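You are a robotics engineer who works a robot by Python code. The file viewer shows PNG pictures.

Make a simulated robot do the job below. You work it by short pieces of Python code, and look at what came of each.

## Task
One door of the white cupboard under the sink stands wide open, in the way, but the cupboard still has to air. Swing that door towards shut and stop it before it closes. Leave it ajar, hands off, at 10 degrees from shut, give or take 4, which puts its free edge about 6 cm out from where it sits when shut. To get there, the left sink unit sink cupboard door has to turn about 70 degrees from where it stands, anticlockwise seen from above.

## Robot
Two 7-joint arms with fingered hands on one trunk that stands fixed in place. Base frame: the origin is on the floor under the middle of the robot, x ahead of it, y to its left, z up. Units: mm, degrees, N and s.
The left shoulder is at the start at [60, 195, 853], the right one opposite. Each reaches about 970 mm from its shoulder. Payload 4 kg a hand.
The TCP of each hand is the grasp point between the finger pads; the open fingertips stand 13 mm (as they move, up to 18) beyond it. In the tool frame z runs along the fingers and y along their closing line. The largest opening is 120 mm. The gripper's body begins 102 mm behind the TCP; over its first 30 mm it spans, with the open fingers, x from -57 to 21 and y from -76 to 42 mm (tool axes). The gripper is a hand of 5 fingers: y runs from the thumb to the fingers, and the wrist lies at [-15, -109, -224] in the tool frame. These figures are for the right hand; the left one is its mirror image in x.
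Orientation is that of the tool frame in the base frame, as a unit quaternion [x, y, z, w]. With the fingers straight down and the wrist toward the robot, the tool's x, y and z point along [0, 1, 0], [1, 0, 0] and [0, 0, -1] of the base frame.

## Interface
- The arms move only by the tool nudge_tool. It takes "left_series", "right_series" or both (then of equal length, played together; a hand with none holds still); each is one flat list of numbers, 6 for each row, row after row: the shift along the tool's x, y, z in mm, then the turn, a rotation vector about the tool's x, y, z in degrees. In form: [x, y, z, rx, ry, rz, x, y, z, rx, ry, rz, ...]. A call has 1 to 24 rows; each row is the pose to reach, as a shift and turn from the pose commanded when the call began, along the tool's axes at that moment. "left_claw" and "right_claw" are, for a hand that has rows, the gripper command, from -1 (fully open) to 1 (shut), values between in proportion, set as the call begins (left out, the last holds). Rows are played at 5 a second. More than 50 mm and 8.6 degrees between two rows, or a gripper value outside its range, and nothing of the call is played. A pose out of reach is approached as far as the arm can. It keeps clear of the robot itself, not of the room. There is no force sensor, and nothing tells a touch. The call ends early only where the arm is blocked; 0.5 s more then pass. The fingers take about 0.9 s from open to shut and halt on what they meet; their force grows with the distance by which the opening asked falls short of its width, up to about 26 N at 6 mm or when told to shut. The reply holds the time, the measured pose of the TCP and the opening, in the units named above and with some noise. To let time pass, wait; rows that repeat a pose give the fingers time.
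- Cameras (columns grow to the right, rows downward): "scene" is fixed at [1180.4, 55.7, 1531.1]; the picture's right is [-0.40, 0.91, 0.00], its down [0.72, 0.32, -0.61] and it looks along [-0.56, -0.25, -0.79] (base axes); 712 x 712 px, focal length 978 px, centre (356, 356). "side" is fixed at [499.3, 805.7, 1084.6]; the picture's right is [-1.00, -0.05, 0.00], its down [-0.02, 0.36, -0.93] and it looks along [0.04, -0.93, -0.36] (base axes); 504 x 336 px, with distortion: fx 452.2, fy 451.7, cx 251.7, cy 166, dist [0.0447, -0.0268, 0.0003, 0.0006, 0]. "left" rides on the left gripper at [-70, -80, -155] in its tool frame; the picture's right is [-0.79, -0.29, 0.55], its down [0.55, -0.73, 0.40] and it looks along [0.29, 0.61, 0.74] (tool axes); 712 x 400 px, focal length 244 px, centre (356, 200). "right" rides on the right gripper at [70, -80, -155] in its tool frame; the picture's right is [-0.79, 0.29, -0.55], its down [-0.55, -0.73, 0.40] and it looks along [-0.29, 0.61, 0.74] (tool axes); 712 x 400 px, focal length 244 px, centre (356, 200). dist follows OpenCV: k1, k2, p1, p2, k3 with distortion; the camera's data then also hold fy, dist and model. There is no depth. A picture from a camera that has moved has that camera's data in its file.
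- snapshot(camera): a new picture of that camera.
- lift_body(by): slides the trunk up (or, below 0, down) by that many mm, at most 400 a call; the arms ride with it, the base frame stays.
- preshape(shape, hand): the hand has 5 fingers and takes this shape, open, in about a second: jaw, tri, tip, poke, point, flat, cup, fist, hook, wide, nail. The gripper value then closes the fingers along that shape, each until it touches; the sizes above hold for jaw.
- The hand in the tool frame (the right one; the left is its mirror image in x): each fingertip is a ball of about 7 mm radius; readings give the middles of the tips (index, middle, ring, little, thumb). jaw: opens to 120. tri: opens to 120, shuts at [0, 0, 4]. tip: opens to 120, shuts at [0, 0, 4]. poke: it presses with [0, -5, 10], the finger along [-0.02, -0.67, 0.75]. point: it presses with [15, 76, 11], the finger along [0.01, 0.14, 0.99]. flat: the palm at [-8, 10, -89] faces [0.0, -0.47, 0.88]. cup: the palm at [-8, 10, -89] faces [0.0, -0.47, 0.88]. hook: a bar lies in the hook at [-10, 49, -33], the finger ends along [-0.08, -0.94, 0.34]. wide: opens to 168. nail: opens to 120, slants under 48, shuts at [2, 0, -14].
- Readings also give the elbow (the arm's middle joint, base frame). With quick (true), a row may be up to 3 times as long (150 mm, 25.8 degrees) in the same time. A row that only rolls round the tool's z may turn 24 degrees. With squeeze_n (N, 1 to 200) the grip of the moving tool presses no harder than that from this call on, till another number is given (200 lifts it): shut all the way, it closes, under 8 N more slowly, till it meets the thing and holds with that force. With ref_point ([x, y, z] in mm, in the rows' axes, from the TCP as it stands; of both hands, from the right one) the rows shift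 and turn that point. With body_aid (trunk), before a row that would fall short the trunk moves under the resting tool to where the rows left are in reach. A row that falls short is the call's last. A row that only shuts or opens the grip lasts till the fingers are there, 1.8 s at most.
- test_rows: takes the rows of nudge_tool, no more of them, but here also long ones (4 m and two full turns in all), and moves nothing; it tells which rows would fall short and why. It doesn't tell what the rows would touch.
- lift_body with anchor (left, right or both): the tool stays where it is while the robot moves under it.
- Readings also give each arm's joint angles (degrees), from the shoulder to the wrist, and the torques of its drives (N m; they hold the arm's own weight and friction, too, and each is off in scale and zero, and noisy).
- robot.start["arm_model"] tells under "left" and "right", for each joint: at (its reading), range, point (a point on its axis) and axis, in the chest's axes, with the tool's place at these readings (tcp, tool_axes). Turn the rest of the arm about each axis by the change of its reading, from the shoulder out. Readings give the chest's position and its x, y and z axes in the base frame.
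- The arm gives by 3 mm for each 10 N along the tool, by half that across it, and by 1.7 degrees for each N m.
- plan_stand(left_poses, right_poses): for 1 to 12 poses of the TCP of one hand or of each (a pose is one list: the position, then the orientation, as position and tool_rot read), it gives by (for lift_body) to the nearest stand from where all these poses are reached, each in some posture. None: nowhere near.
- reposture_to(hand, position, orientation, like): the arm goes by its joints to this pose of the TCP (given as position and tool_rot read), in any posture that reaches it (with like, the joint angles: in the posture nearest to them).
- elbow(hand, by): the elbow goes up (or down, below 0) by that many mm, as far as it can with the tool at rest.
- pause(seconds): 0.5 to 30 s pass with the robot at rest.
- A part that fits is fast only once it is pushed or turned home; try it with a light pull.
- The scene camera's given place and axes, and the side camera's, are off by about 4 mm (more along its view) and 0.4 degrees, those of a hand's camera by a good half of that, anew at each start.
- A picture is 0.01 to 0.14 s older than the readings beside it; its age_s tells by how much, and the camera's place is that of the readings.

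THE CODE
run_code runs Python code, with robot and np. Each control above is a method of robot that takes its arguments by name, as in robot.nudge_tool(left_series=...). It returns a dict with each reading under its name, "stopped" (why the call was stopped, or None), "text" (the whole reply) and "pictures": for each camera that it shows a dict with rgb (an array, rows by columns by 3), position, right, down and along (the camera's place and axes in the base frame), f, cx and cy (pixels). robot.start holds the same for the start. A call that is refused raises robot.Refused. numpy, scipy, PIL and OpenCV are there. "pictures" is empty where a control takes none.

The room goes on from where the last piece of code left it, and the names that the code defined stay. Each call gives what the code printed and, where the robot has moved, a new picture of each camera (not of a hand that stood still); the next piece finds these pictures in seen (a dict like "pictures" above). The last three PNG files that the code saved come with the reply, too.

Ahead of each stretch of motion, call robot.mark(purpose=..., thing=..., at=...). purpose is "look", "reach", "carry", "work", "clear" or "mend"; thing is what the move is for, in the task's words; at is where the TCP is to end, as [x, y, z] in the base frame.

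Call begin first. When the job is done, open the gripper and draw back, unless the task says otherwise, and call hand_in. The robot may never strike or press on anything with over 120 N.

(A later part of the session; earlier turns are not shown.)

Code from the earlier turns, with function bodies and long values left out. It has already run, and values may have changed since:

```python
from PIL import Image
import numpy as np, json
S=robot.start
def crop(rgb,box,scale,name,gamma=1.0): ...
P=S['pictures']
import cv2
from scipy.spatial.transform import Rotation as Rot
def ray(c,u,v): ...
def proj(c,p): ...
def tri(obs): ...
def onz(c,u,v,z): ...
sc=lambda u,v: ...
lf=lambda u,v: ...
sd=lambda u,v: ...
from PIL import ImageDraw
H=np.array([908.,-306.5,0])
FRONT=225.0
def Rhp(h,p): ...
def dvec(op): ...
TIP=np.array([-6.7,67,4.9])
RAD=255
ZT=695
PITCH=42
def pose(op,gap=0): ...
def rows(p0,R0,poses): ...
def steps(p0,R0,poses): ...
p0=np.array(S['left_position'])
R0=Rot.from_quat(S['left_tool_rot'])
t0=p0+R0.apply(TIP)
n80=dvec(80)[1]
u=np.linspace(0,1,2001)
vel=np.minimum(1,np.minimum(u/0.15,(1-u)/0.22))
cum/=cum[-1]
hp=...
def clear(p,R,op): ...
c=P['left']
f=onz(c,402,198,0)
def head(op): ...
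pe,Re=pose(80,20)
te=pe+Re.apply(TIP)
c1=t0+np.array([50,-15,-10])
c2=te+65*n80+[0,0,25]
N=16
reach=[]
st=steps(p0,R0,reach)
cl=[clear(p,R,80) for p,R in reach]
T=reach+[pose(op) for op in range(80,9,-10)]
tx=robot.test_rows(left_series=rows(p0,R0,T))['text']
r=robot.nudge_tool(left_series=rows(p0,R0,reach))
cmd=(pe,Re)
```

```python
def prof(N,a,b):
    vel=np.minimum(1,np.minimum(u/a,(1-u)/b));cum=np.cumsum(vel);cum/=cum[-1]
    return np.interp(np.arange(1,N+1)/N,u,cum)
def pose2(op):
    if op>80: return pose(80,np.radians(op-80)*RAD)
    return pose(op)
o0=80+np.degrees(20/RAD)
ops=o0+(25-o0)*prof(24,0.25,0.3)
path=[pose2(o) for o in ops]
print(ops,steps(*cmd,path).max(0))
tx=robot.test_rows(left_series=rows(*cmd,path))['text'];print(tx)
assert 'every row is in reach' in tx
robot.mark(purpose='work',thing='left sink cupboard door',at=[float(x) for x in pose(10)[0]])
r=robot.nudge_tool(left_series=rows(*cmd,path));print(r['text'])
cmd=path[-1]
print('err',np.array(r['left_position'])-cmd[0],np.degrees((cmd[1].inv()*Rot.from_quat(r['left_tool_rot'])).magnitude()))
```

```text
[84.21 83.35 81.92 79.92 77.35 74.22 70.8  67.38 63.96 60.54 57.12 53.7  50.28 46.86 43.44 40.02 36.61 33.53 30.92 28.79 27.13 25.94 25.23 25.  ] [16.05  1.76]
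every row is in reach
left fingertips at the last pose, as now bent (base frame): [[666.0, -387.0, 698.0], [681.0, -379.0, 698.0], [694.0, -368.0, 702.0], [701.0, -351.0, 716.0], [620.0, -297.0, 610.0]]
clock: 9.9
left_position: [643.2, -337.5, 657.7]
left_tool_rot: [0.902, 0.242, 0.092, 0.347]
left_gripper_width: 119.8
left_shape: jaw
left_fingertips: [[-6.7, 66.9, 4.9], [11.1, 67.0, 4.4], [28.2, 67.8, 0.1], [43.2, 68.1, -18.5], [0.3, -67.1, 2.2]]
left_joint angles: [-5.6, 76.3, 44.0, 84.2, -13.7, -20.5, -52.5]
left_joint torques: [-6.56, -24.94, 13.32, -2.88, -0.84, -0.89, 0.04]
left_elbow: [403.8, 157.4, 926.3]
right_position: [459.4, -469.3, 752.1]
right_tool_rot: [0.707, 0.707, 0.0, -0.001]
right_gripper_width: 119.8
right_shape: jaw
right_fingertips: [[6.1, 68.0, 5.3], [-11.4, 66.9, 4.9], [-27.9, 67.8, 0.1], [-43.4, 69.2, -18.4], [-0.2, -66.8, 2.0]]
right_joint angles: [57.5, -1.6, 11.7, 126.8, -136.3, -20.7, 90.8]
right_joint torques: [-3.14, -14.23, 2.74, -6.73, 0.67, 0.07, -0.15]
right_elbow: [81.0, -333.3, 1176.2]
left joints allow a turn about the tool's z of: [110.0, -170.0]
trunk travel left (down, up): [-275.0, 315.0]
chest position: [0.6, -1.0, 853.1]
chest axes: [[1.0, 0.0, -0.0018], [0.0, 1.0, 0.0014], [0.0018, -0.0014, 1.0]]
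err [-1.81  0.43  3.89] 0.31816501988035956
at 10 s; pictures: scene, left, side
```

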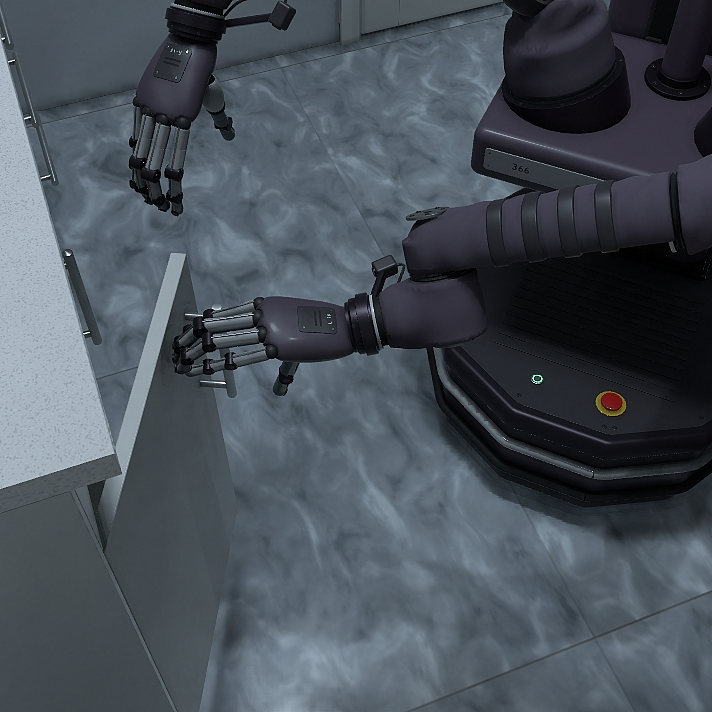

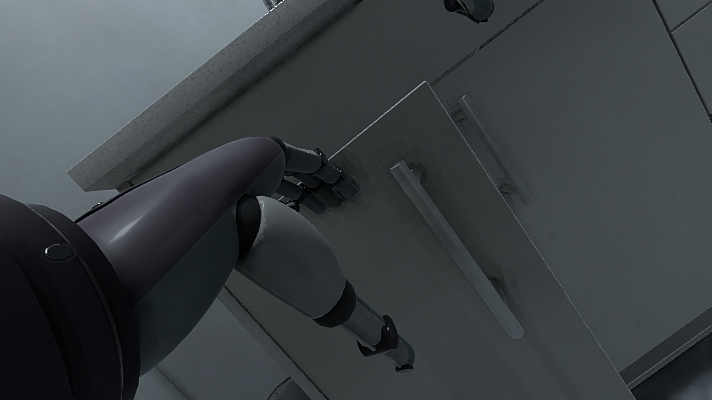

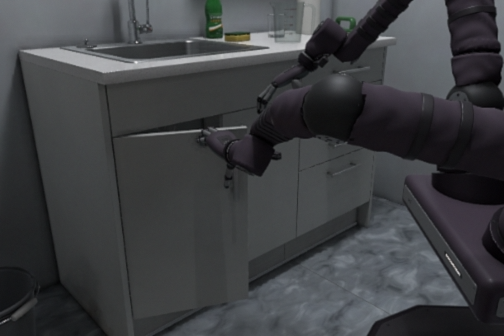

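```python
def edge_line(c,a,b,sign,w=5,n=40):
    g=cv2.GaussianBlur(cv2.cvtColor(c['rgb'],cv2.COLOR_RGB2GRAY).astype(np.float32),(0,0),0.7)
    from scipy.ndimage import map_coordinates
    a=np.array(a,float);b=np.array(b,float);t=(b-a)/np.linalg.norm(b-a);nn=np.array([-t[1],t[0]])
    out=[];s=np.arange(-w,w+.01,.1)
    for f in np.linspace(0,1,n):
        q=a+f*(b-a)+s[:,None]*nn
        v=map_coordinates(g,[q[:,1]-.5,q[:,0]-.5],order=3,prefilter=True)
        out.append(q[np.argmax(sign*np.gradient(v))])
    return np.array(out)
def door_angle(c,op,r0=110,r1=355,z=733):
    d,n=dvec(op)
    a,b=proj(c,[H+r0*d+[0,0,z],H+r1*d+[0,0,z]])
    q=edge_line(c,a,b,-1,w=7)
    W=np.array([onz(c,*x,z) for x in q])[:,:2]
    k=np.ones(len(W),bool)
    for _ in range(4):
        m=W[k].mean(0);v=np.linalg.svd(W[k]-m)[2][0];res=(W-m)@[-v[1],v[0]];k=abs(res)<max(0.6,2*np.median(abs(res)))
    if v@d[:2]<0:v=-v
    return FRONT-np.degrees(np.arctan2(v[1],v[0]))%360,k.sum(),(m-H[:2])@[v[1],-v[0]]
print('start',door_angle(P['scene'],80))
print('now',door_angle(seen['scene'],25))
def overlay(c,op,box,scale,name,gamma=.7):
    crop(c['rgb'],box,scale,name,gamma);im=Image.open(name);D=ImageDraw.Draw(im)
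    for o,col in op:
        d,n=dvec(o)
        for L in ([(0,0,733),(363,0,733),(363,-18,733),(0,-18,733)],[(363,0,733),(363,0,173),(0,0,173)],[(318,38,698),(318,38,538)]):
            pts=np.array([H+a*d+b*n+[0,0,z] for a,b,z in L]);pts=np.vstack([np.linspace(x,y,10) for x,y in zip(pts,pts[1:])])
            q=(proj(c,pts)-box[:2])*scale;D.line([tuple(x) for x in q],fill=col,width=1)
    im.save(name)
overlay(seen['scene'],[(25,'red'),(10,'lime')],(40,220,300,600),3,'a.png')
overlay(seen['side'],[(25,'red')],(90,100,300,336),4,'b.png')
c=seen['scene'];fo=onz(c,186,254,733);print(fo,FRONT-np.degrees(np.arctan2(*(fo-H)[1::-1]))%360,np.linalg.norm((fo-H)[:2]))
```

```text
start (np.float64(80.03178690525255), np.int64(40), np.float64(-0.6415882462909667))
now (np.float64(26.438528786353913), np.int64(40), np.float64(-3.4763571681515257))
[ 562.   -426.66  733.  ] 25.84809629809098 366.26883662039415
at 10 s; pictures: a.png, b.png
```

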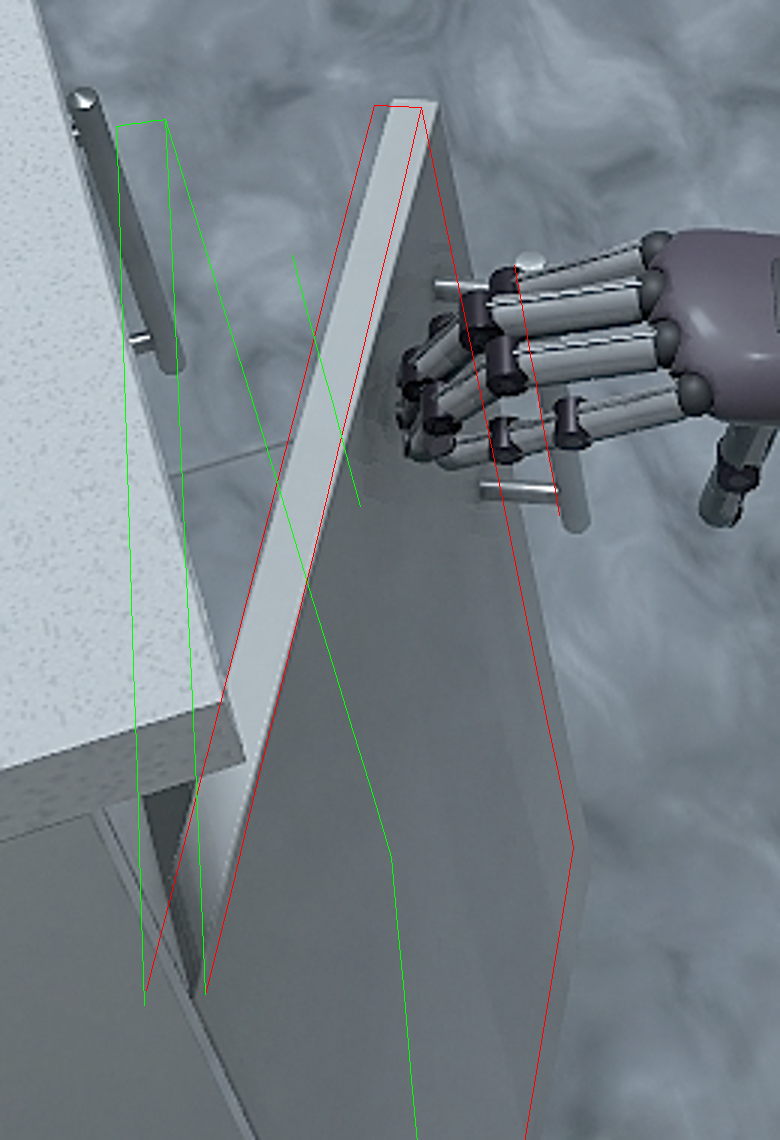

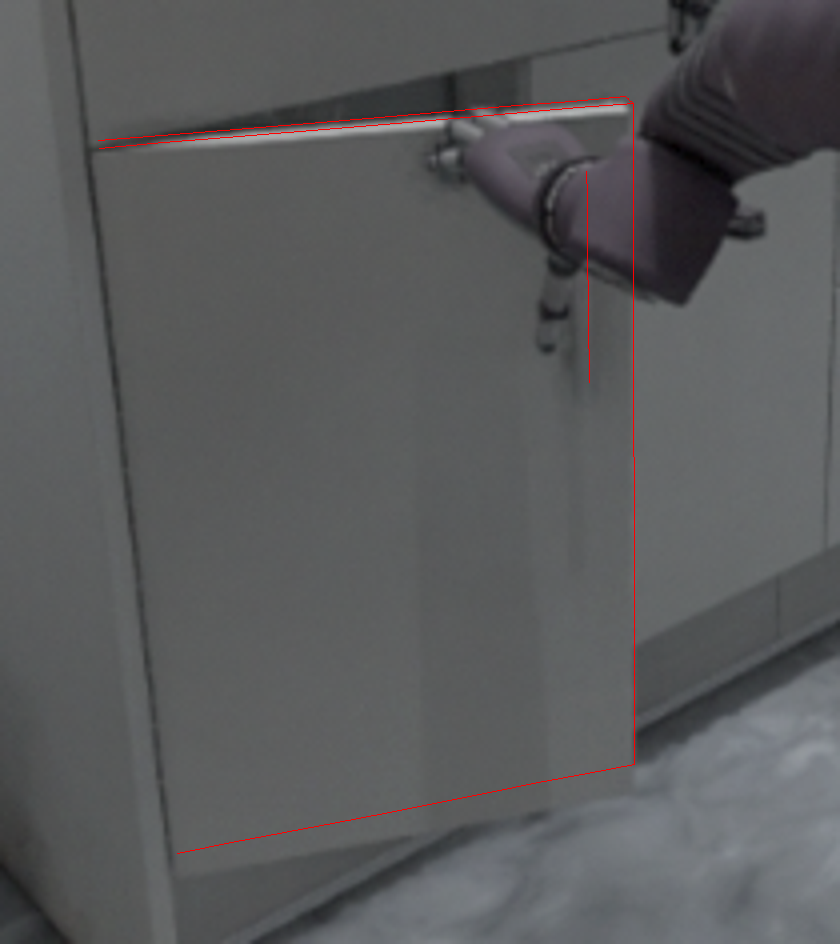

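```python
ops=25+(8.7-25)*prof(12,0.25,0.5)
path=[pose2(o) for o in ops]
tx=robot.test_rows(left_series=rows(*cmd,path))['text'];print(ops,tx)
assert 'every row is in reach' in tx
robot.mark(purpose='work',thing='left sink cupboard door',at=[float(x) for x in path[-1][0]])
r=robot.nudge_tool(left_series=rows(*cmd,path));print(r['stopped'],r['left_position'],r['left_joint torques'])
cmd=path[-1]
print('err',np.array(r['left_position'])-cmd[0],np.degrees((cmd[1].inv()*Rot.from_quat(r['left_tool_rot'])).magnitude()))
c=robot.snapshot(camera='scene')['pictures']['scene']
print('now',door_angle(c,10,r0=170))
overlay(c,[(10,'lime')],(40,220,300,600),3,'a.png')
```

```text
[24.64 23.55 21.73 19.56 17.39 15.21 13.22 11.59 10.33  9.42  8.88  8.7 ] every row is in reach
left fingertips at the last pose, as now bent (base frame): [[698.0, -452.0, 698.0], [711.0, -442.0, 698.0], [723.0, -429.0, 703.0], [728.0, -411.0, 717.0], [641.0, -368.0, 610.0]]
None [669.3, -405.5, 655.9] [-6.43, -27.13, 9.87, -4.11, -0.82, -0.7, 0.02]
err [-1.65  0.38  2.09] 0.12014511660155153
now (np.float64(10.371723251693055), np.int64(35), np.float64(-3.7480500611103444))
at 13 s; pictures: scene, left, side, a.png
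```

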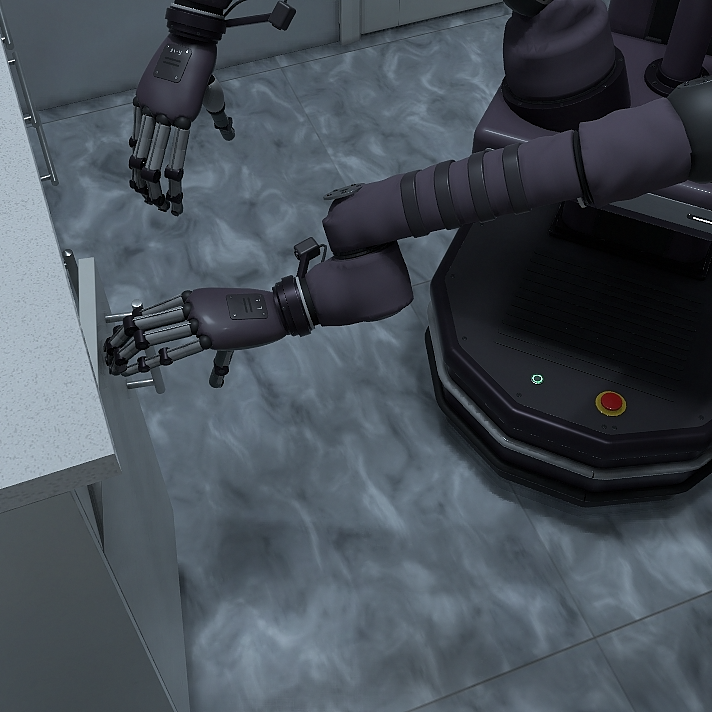

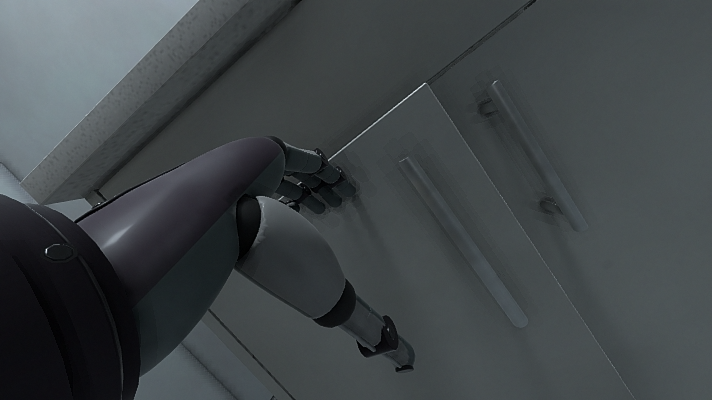

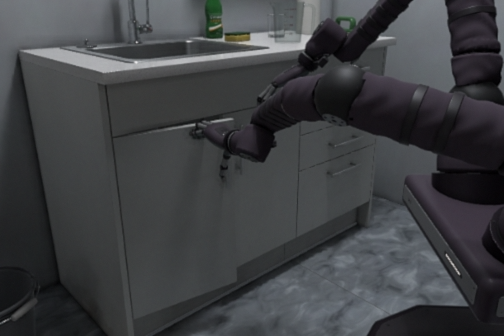

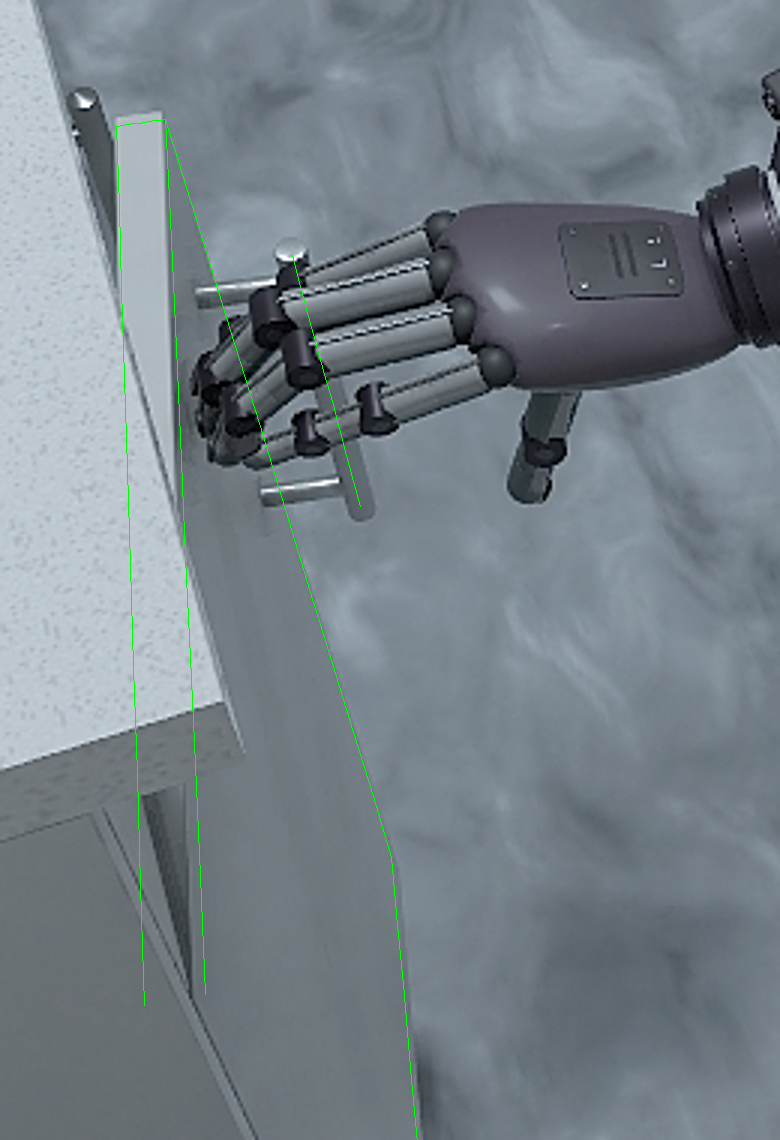

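```python
n10=dvec(10)[1]
path=[(cmd[0]+s*(160*n10)+np.array([0,0,40])*s*s,cmd[1]) for s in prof(8,0.35,0.35)]
tx=robot.test_rows(left_series=rows(*cmd,path))['text'];print(tx,steps(*cmd,path).max(0))
assert 'every row is in reach' in tx
robot.mark(purpose='clear',thing='left sink cupboard door',at=[float(x) for x in path[-1][0]])
r=robot.nudge_tool(left_series=rows(*cmd,path));print(r['stopped'],r['left_position'],r['clock'])
cmd=path[-1]
import time
for i in range(3):
    q=robot.snapshot(camera='scene');c=q['pictures']['scene']
    print(q.get('clock'),door_angle(c,10,r0=190,r1=360));time.sleep(1.0)
overlay(c,[(6,'red'),(14,'red')],(40,220,300,600),3,'a.png')
```

```text
every row is in reach
left fingertips at the last pose, as now bent (base frame): [[606.0, -321.0, 737.0], [620.0, -310.0, 737.0], [632.0, -298.0, 742.0], [637.0, -279.0, 756.0], [549.0, -237.0, 650.0]] [32.11  0.  ]
None [578.0, -275.8, 695.5] 14.6
None (np.float64(10.372792353019435), np.int64(39), np.float64(-3.913305196483131))
None (np.float64(10.375465723299016), np.int64(39), np.float64(-3.928730667006924))
None (np.float64(10.37982425607089), np.int64(39), np.float64(-3.9468410140333905))
at 15 s; pictures: scene, left, side, a.png
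```

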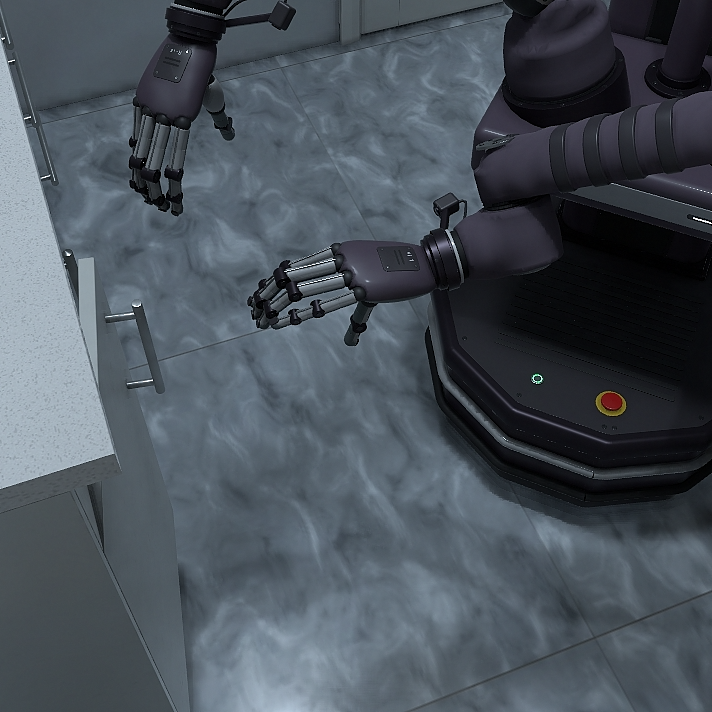

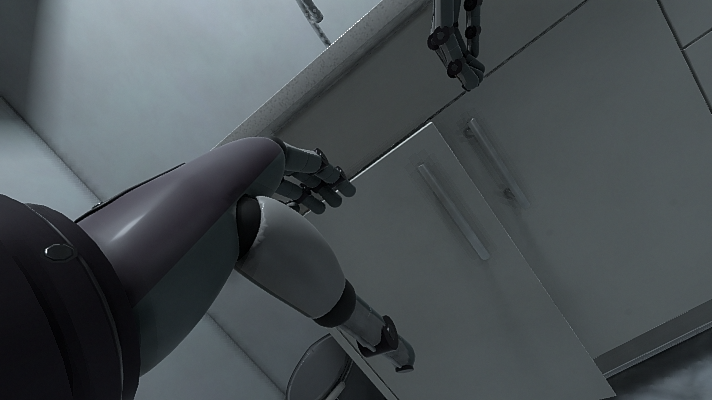

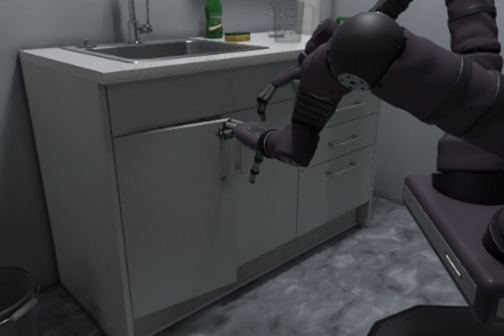

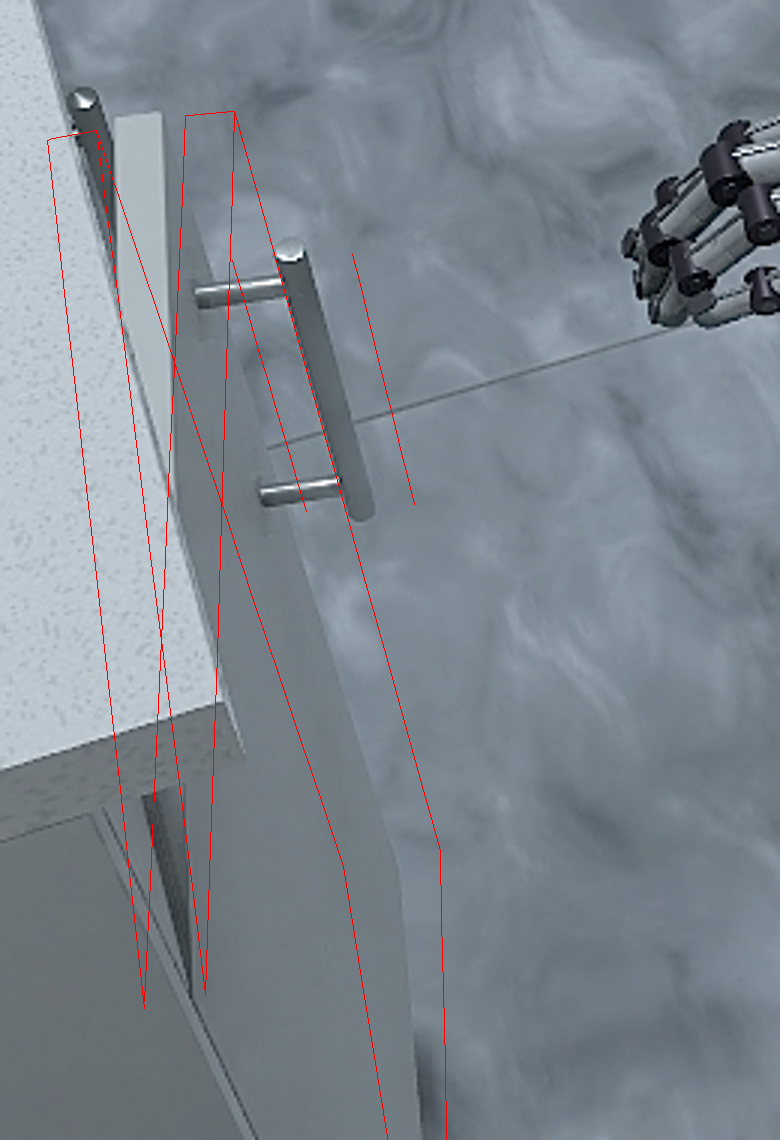

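Request:
hand_in()

```text
Handed in.
```

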